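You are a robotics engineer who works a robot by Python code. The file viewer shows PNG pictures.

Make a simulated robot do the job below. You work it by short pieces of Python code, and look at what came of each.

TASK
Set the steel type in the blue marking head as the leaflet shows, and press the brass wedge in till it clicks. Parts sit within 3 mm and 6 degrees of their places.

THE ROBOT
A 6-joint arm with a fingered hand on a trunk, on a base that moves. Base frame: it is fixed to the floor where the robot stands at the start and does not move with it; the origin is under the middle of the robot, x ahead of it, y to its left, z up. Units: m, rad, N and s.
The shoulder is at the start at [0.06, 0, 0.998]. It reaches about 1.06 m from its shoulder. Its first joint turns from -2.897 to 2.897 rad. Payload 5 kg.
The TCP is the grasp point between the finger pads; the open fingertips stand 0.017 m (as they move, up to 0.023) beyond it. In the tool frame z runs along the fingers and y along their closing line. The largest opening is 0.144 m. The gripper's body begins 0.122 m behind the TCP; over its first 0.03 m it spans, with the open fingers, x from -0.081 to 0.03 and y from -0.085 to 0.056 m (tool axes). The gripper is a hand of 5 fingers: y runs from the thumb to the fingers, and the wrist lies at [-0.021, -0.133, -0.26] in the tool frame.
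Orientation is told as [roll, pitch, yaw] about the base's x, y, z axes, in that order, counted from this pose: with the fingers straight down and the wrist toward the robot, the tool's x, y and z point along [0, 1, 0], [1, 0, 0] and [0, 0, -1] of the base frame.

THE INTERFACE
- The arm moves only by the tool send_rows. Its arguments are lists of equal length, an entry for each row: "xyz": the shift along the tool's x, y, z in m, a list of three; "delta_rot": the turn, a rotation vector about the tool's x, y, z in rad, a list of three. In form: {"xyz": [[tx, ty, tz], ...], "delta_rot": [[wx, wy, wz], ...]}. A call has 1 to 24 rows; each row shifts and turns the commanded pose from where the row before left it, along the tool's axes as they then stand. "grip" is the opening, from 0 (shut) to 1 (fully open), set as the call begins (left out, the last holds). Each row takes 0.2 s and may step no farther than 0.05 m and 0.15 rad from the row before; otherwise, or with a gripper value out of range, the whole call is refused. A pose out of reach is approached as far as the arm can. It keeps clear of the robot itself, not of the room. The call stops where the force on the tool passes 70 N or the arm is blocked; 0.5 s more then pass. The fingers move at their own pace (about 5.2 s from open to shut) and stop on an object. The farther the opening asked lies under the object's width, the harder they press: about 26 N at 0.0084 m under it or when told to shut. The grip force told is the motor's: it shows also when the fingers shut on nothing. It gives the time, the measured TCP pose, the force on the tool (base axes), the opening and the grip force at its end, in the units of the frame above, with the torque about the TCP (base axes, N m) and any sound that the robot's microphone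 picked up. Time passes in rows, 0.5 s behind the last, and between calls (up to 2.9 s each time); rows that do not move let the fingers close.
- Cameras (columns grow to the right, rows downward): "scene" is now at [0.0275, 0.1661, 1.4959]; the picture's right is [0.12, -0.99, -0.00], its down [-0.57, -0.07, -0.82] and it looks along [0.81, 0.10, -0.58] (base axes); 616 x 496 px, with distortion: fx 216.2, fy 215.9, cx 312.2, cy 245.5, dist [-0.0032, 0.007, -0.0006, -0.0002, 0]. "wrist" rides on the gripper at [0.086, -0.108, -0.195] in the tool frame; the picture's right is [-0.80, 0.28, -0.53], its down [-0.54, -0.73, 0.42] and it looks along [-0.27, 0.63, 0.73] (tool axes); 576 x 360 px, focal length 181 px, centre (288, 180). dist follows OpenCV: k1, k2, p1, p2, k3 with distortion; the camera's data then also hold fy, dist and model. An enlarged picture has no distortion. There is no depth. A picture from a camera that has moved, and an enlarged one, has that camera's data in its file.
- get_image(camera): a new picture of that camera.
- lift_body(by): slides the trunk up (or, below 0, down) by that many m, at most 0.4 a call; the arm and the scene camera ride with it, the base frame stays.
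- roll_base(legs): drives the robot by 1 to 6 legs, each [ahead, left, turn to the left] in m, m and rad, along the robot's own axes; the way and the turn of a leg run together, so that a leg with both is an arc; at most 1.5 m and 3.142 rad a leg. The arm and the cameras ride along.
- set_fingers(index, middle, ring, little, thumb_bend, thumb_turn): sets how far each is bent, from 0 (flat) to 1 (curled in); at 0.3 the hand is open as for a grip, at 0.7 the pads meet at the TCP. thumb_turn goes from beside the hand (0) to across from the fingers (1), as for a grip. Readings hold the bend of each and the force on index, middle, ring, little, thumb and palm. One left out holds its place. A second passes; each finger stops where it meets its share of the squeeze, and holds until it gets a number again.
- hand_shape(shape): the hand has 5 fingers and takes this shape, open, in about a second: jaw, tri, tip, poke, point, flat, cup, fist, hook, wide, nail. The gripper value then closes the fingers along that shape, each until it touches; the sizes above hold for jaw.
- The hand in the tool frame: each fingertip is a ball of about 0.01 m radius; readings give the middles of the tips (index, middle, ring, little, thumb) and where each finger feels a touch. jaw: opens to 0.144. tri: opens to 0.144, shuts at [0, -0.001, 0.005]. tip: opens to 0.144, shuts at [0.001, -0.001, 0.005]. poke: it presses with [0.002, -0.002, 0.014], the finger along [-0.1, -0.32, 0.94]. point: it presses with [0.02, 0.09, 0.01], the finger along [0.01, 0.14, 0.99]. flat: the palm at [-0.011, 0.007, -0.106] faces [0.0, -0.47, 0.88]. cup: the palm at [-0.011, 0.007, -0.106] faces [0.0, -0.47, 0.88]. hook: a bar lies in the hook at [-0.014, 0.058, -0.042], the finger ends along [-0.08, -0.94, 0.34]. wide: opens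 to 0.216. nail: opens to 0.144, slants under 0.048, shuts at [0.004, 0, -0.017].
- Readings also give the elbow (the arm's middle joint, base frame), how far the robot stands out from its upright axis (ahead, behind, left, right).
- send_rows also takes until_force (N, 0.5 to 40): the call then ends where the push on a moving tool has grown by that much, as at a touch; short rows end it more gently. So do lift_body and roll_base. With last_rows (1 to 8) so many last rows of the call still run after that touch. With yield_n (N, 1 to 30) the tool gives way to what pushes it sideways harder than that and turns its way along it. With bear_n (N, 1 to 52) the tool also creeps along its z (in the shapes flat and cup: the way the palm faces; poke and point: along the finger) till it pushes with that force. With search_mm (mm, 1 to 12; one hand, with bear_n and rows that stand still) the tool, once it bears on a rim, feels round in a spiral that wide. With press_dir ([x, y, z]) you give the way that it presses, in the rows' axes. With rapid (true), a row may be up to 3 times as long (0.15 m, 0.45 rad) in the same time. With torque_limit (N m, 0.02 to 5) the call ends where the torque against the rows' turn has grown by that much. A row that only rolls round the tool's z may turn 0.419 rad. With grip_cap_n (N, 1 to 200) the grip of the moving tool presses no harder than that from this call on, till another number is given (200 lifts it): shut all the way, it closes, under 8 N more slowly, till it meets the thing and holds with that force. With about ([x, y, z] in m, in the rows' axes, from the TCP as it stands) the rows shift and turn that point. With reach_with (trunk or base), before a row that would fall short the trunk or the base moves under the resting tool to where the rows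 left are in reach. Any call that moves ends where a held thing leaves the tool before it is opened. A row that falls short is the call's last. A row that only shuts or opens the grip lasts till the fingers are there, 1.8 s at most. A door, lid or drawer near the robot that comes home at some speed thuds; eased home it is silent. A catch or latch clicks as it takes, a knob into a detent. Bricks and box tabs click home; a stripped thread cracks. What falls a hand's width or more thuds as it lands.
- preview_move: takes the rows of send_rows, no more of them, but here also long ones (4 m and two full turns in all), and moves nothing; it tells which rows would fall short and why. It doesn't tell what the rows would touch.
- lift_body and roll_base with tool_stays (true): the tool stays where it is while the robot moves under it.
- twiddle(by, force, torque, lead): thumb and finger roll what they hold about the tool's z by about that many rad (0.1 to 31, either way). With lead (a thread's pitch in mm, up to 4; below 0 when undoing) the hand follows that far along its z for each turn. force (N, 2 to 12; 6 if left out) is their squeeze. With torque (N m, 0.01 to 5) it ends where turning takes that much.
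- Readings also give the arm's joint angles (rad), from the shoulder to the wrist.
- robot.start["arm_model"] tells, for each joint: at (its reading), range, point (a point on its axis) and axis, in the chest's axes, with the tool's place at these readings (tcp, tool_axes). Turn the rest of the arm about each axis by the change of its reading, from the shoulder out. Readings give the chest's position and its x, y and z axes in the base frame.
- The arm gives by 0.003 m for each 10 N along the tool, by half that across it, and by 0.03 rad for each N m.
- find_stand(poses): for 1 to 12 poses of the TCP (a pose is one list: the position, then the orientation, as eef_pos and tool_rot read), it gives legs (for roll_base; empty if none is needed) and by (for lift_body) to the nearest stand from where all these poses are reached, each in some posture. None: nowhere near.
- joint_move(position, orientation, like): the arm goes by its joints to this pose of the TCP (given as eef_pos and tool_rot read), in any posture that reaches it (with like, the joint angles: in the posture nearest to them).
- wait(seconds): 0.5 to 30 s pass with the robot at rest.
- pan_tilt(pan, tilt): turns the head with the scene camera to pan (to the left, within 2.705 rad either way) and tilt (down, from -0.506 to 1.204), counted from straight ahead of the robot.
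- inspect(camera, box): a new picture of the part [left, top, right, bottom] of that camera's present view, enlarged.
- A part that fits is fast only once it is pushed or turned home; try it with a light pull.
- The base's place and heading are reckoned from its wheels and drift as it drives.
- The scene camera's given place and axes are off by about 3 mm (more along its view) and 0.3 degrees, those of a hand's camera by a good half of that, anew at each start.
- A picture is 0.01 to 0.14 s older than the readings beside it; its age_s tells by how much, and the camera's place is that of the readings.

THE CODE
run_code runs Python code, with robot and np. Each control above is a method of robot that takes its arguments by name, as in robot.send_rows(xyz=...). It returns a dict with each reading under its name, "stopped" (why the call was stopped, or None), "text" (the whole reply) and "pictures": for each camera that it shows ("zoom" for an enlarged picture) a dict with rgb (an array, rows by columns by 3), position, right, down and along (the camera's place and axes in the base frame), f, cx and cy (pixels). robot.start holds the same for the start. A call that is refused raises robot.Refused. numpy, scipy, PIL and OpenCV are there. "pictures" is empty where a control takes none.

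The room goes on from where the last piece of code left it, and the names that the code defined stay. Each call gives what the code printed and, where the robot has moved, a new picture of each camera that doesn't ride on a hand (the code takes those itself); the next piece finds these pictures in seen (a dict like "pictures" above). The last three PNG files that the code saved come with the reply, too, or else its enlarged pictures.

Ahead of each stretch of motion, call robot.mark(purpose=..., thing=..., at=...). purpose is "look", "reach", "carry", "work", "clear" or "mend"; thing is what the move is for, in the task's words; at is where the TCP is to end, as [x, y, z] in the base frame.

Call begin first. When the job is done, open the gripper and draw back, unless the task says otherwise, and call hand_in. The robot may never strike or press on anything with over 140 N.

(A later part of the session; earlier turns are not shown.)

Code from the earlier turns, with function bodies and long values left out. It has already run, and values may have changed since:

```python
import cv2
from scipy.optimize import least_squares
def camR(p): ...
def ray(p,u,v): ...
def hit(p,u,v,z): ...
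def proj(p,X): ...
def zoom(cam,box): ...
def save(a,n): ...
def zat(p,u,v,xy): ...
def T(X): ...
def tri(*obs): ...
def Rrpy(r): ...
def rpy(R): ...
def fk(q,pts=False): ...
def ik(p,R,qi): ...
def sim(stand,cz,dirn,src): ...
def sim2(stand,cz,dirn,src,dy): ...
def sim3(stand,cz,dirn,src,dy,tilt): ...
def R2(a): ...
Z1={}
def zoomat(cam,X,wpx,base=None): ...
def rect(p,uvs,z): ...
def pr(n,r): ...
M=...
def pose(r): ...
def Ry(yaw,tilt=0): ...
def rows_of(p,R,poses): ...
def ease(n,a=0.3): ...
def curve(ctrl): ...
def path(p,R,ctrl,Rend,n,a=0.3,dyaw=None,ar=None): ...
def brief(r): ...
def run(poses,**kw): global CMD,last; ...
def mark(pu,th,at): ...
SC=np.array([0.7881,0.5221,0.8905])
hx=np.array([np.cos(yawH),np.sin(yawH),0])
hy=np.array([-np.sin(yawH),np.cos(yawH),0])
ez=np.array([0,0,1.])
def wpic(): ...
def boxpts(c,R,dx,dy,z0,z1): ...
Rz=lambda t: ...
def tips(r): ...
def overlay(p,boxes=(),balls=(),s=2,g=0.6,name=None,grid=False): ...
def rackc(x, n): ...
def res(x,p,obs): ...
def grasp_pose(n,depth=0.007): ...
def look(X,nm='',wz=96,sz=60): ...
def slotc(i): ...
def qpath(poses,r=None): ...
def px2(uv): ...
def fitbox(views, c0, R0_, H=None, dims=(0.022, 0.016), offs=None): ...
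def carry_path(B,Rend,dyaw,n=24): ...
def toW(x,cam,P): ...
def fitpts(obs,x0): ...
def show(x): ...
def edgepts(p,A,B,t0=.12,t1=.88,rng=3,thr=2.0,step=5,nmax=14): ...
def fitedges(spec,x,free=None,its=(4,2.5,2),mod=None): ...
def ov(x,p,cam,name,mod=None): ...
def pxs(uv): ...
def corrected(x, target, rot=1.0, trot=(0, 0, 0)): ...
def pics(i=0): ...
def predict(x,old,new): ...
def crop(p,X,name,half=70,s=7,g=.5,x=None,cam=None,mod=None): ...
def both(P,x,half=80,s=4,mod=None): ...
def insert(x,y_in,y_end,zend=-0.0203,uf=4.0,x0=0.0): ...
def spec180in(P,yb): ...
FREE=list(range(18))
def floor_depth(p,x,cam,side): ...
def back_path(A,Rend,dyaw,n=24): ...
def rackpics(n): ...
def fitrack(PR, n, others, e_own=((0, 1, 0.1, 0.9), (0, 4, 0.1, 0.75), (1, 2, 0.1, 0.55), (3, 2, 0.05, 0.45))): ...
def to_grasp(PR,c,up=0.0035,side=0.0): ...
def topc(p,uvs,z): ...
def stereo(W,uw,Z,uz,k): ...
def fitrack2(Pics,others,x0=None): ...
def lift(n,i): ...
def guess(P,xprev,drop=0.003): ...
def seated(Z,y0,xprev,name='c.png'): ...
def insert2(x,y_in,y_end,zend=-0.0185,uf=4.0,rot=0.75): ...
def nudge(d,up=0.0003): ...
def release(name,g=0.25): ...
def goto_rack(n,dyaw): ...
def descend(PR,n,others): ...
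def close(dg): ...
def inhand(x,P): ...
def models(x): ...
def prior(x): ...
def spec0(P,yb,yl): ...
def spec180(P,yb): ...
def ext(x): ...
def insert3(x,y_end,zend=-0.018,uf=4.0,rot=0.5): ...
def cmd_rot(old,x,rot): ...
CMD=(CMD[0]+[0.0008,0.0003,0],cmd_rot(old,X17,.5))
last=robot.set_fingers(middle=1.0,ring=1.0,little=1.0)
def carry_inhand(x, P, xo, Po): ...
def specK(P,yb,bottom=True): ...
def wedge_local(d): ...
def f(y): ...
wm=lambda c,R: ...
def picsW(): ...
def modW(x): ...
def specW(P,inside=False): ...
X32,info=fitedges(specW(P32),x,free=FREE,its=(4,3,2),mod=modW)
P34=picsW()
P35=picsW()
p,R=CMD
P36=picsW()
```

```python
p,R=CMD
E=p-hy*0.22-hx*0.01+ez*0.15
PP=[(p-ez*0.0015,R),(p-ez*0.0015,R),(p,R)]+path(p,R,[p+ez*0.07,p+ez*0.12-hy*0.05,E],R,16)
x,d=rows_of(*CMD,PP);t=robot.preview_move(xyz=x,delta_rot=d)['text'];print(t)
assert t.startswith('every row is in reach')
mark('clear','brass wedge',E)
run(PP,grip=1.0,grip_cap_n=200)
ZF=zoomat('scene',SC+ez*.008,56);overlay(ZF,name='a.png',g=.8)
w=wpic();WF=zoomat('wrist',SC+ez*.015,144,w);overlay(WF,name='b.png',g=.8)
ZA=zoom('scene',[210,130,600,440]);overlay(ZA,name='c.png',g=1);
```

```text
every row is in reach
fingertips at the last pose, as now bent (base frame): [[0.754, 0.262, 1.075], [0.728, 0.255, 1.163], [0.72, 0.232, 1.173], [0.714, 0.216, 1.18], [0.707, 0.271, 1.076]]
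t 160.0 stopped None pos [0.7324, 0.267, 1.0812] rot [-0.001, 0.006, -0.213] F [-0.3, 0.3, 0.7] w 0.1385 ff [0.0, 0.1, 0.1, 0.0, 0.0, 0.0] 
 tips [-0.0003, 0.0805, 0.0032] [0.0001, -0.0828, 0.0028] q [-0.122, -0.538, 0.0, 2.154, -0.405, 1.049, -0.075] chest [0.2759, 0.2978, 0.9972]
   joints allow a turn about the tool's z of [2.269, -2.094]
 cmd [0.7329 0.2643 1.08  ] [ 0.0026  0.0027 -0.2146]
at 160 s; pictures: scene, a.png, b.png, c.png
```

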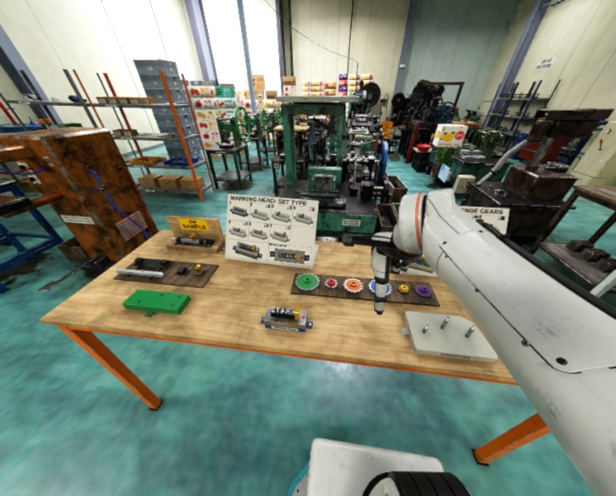

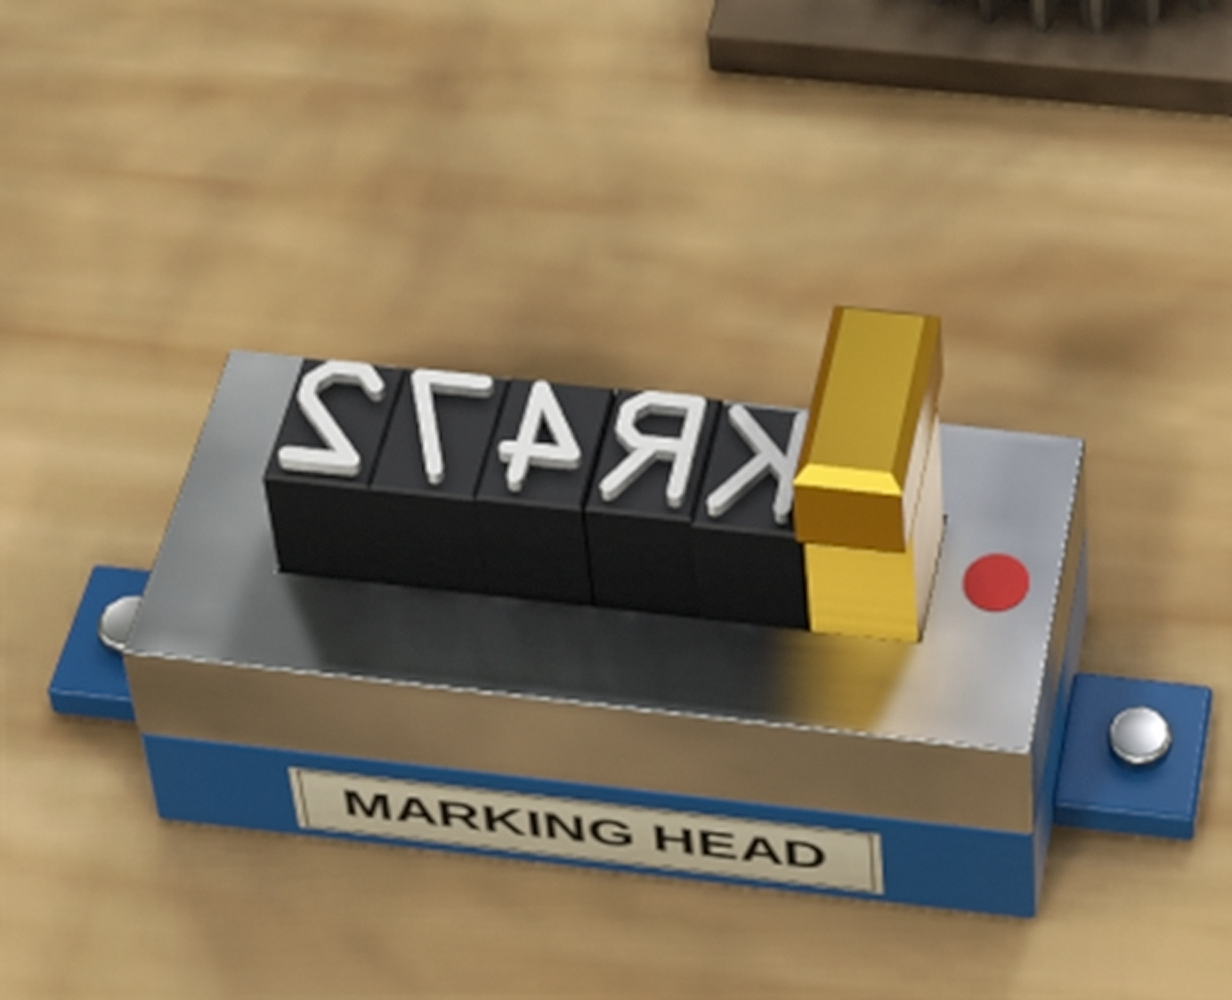

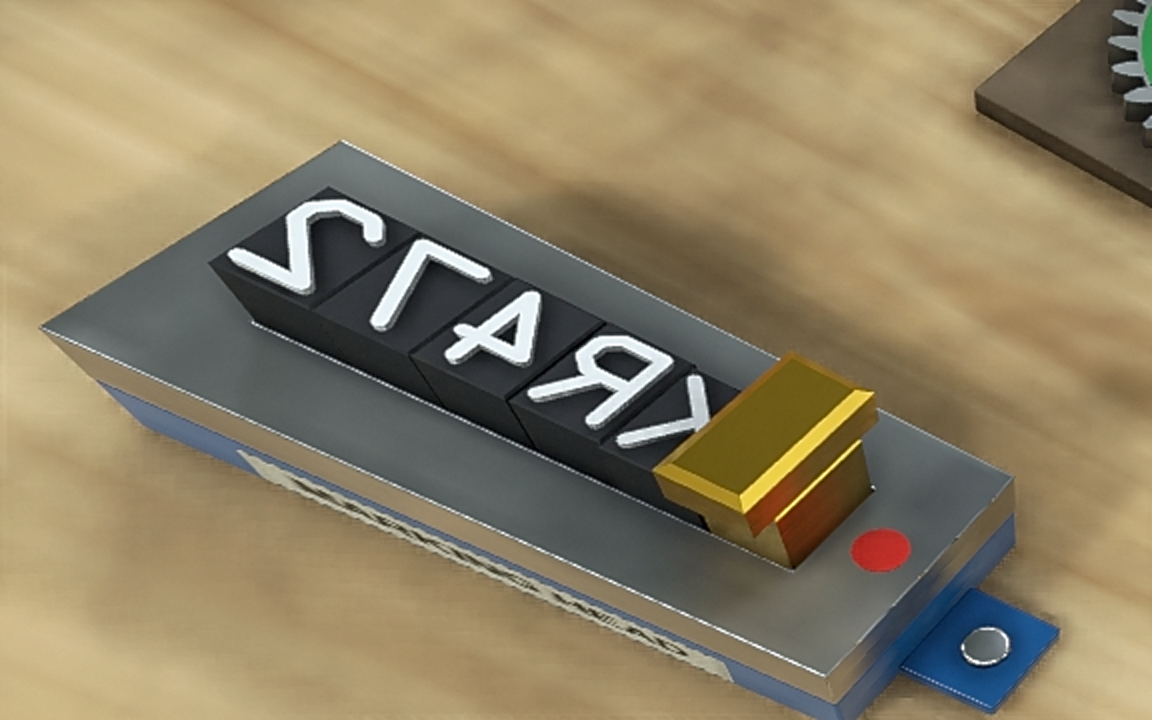

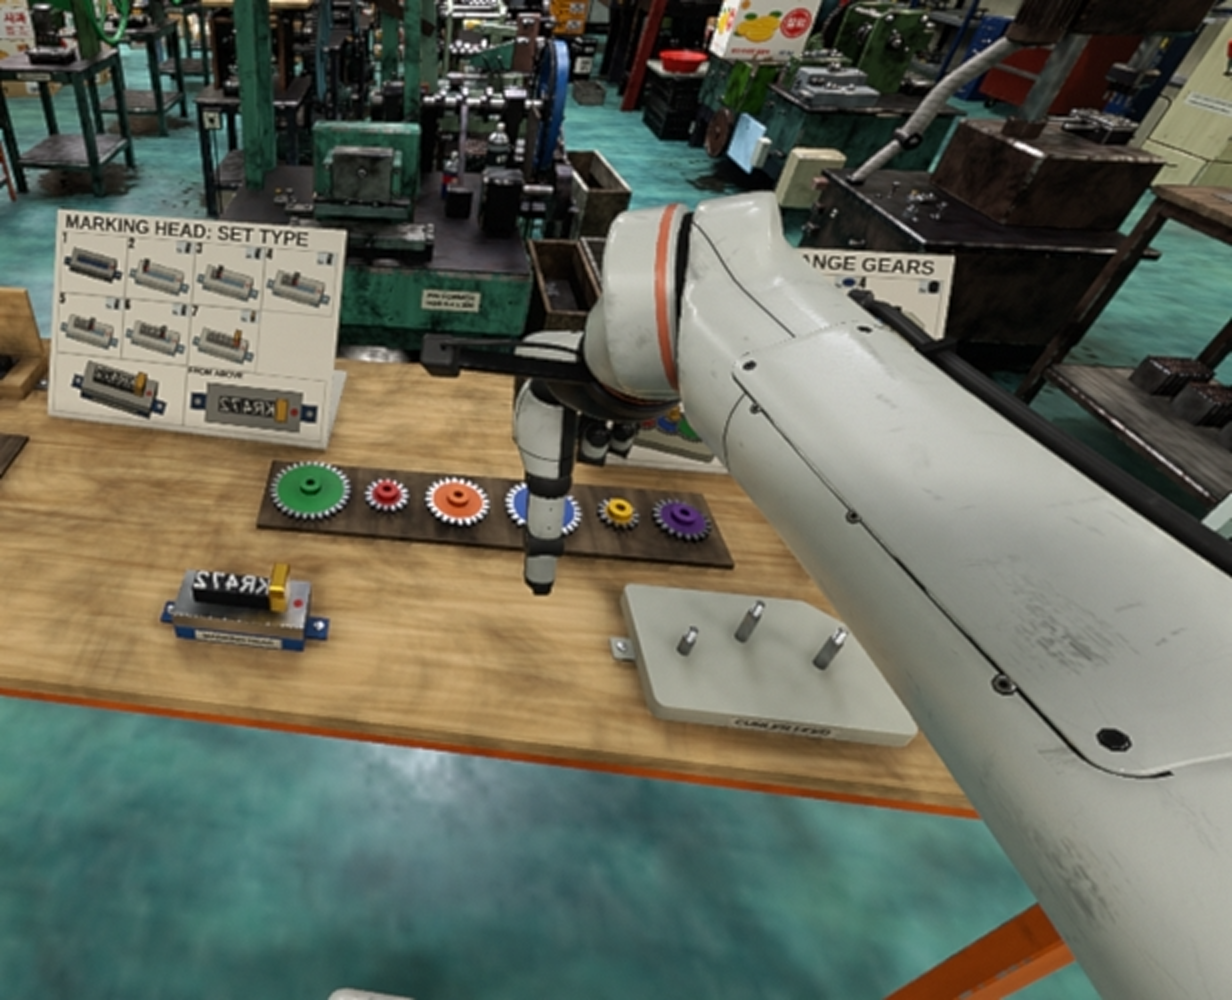

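```python
x=X32.copy();x[12:18]=[0,-.0403,-.018,0,0,0]
def f(y):
    xx=x.copy();xx[:3]=y[:3];xx[5]=y[3]
    return (proj(WF,toW(xx,'w',models(xx)['head'][:4]))-px2([(341,140),(1014,476),(826,676),(39,327)])).ravel()
s=least_squares(f,np.r_[x[:3],0],x_scale=1e-3);x[:3]=s.x[:3];x[5]=s.x[3]
sp=[(WF,'w','head',[(0,3),(3,2),(2,1),(0,1,.03,.55)]),(ZF,'s','head',[(3,2,.03,.15),(3,2,.85,.97),(2,1),(3,0),(1,0,.02,.13)]),
(WF,'w','cap',[(0,1),(0,3),(1,5),(3,7)]),(WF,'w','top',[(3,2),(1,2)]),(WF,'w','body',[(2,6,.1,.55),(1,5,.2,.55)]),
(ZF,'s','cap',[(0,1),(0,3),(1,5),(3,7),(7,6)]),(ZF,'s','top',[(3,2)]),(ZF,'s','body',[(3,7,.2,.55),(2,6,.2,.55)])]
XF,info=fitedges(sp,x,free=FREE,its=(5,3,2),mod=modW);show(XF)
c=np.array([[.028,.068],[.028,-.068],[-.028,-.068],[-.028,.068]])
M2=cv2.getPerspectiveTransform(np.float32(proj(ZF,toW(XF,'s',np.c_[c,[.0235]*4]))),np.float32([(0,0),(137*8,0),(137*8,57*8),(0,57*8)]))
save(np.vstack([cv2.warpPerspective(Z1['l2']['rgb'],M,(137*8,57*8),flags=cv2.INTER_CUBIC),cv2.warpPerspective(ZF['rgb'],M2,(137*8,57*8),flags=cv2.INTER_CUBIC)]),'a.png')
ov(XF,ZF,'s','b.png',modW)
overlay(wpic(),name='c.png',g=1);
```

```text
headW [0.7845 0.5212 0.8907] [0.0509 0.0608 0.0712] 
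headS [0.788  0.5226 0.891 ] [ 0.0043  0.0186 -0.1441] 
part bottom mm [ -1.54 -41.07 -16.4 ] rot deg [-0.12  0.42 -0.19] dims [ 55.95 135.84  22.85  98.14  40.  ]
at 160 s; pictures: a.png, b.png, c.png
```

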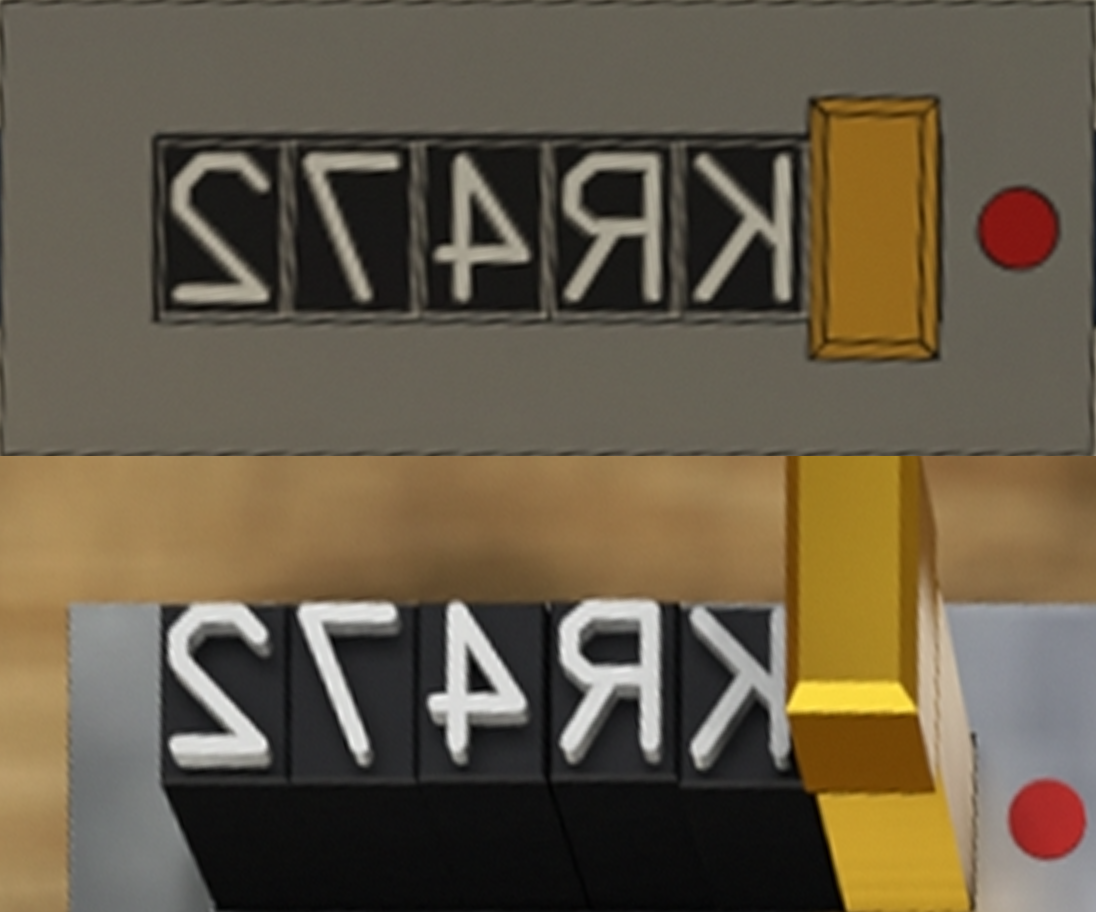

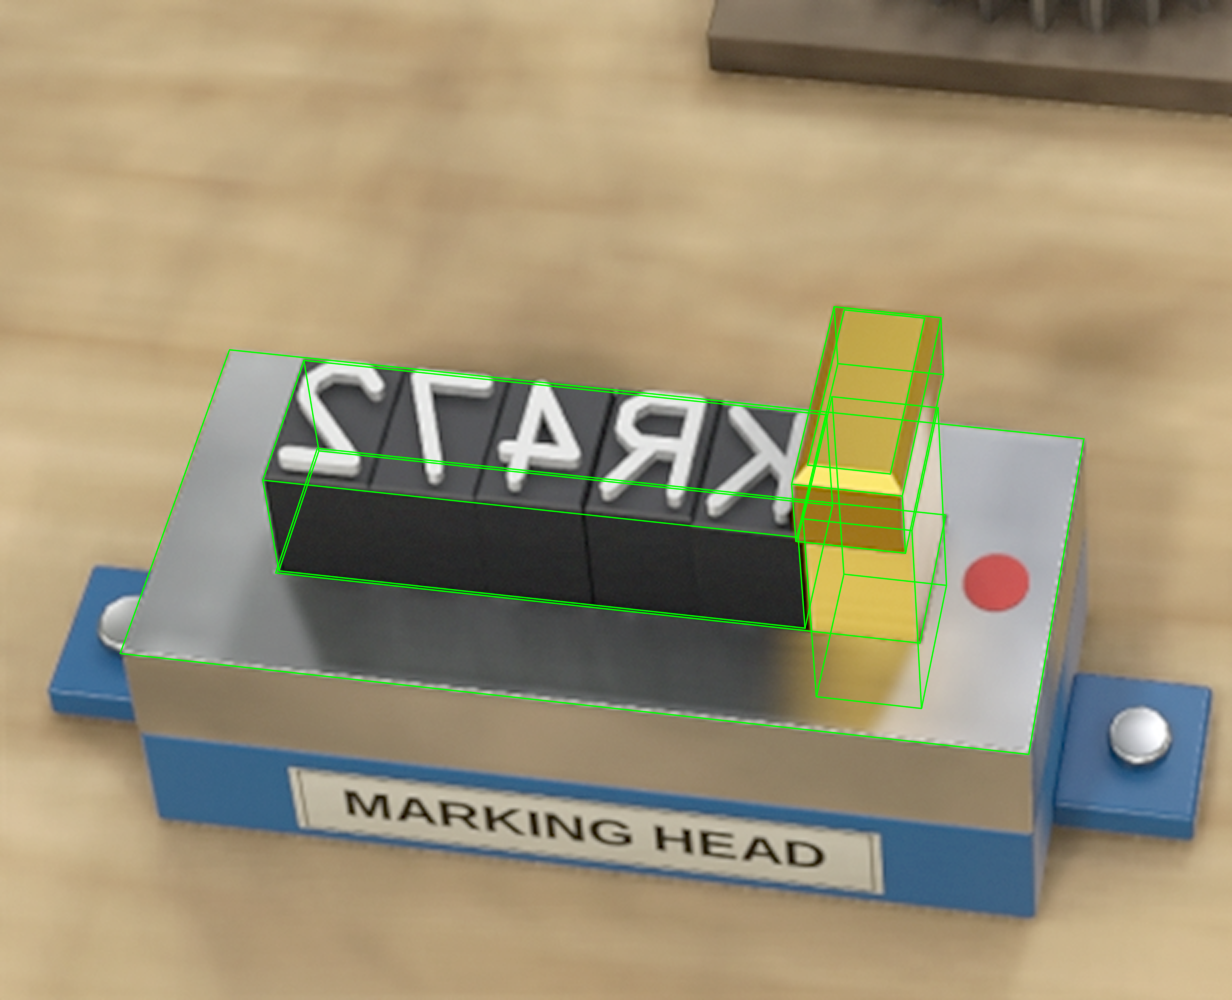

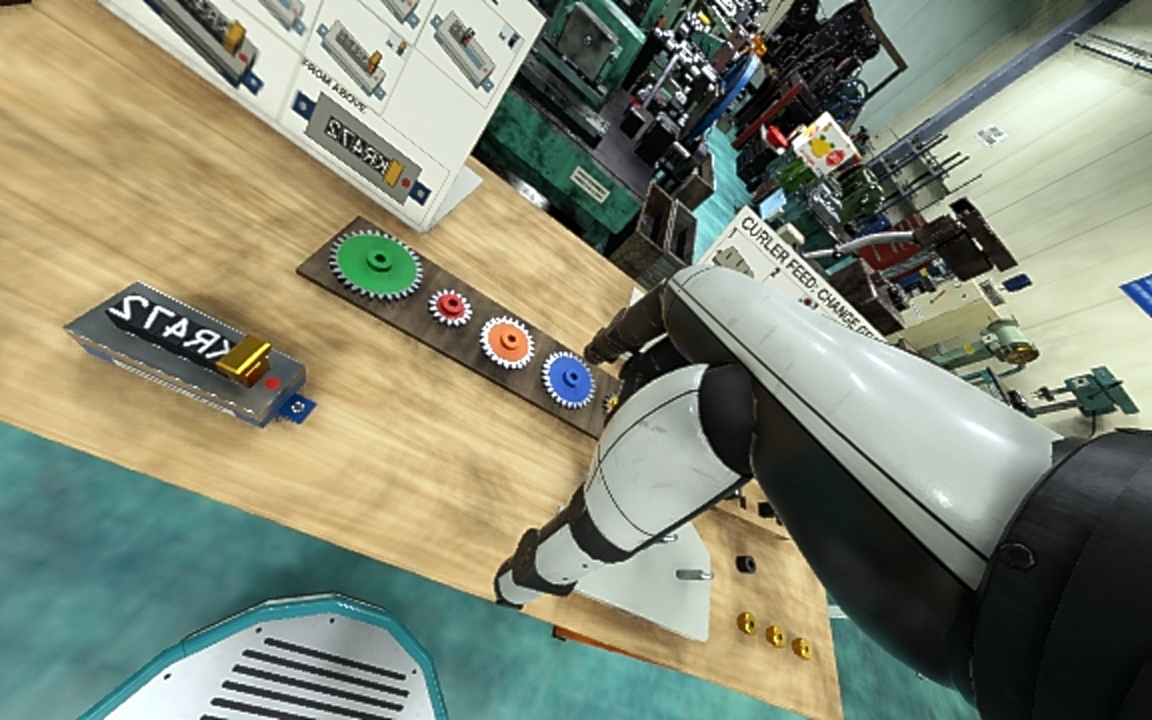

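Request:
hand_in()

```text
Handed in.
```

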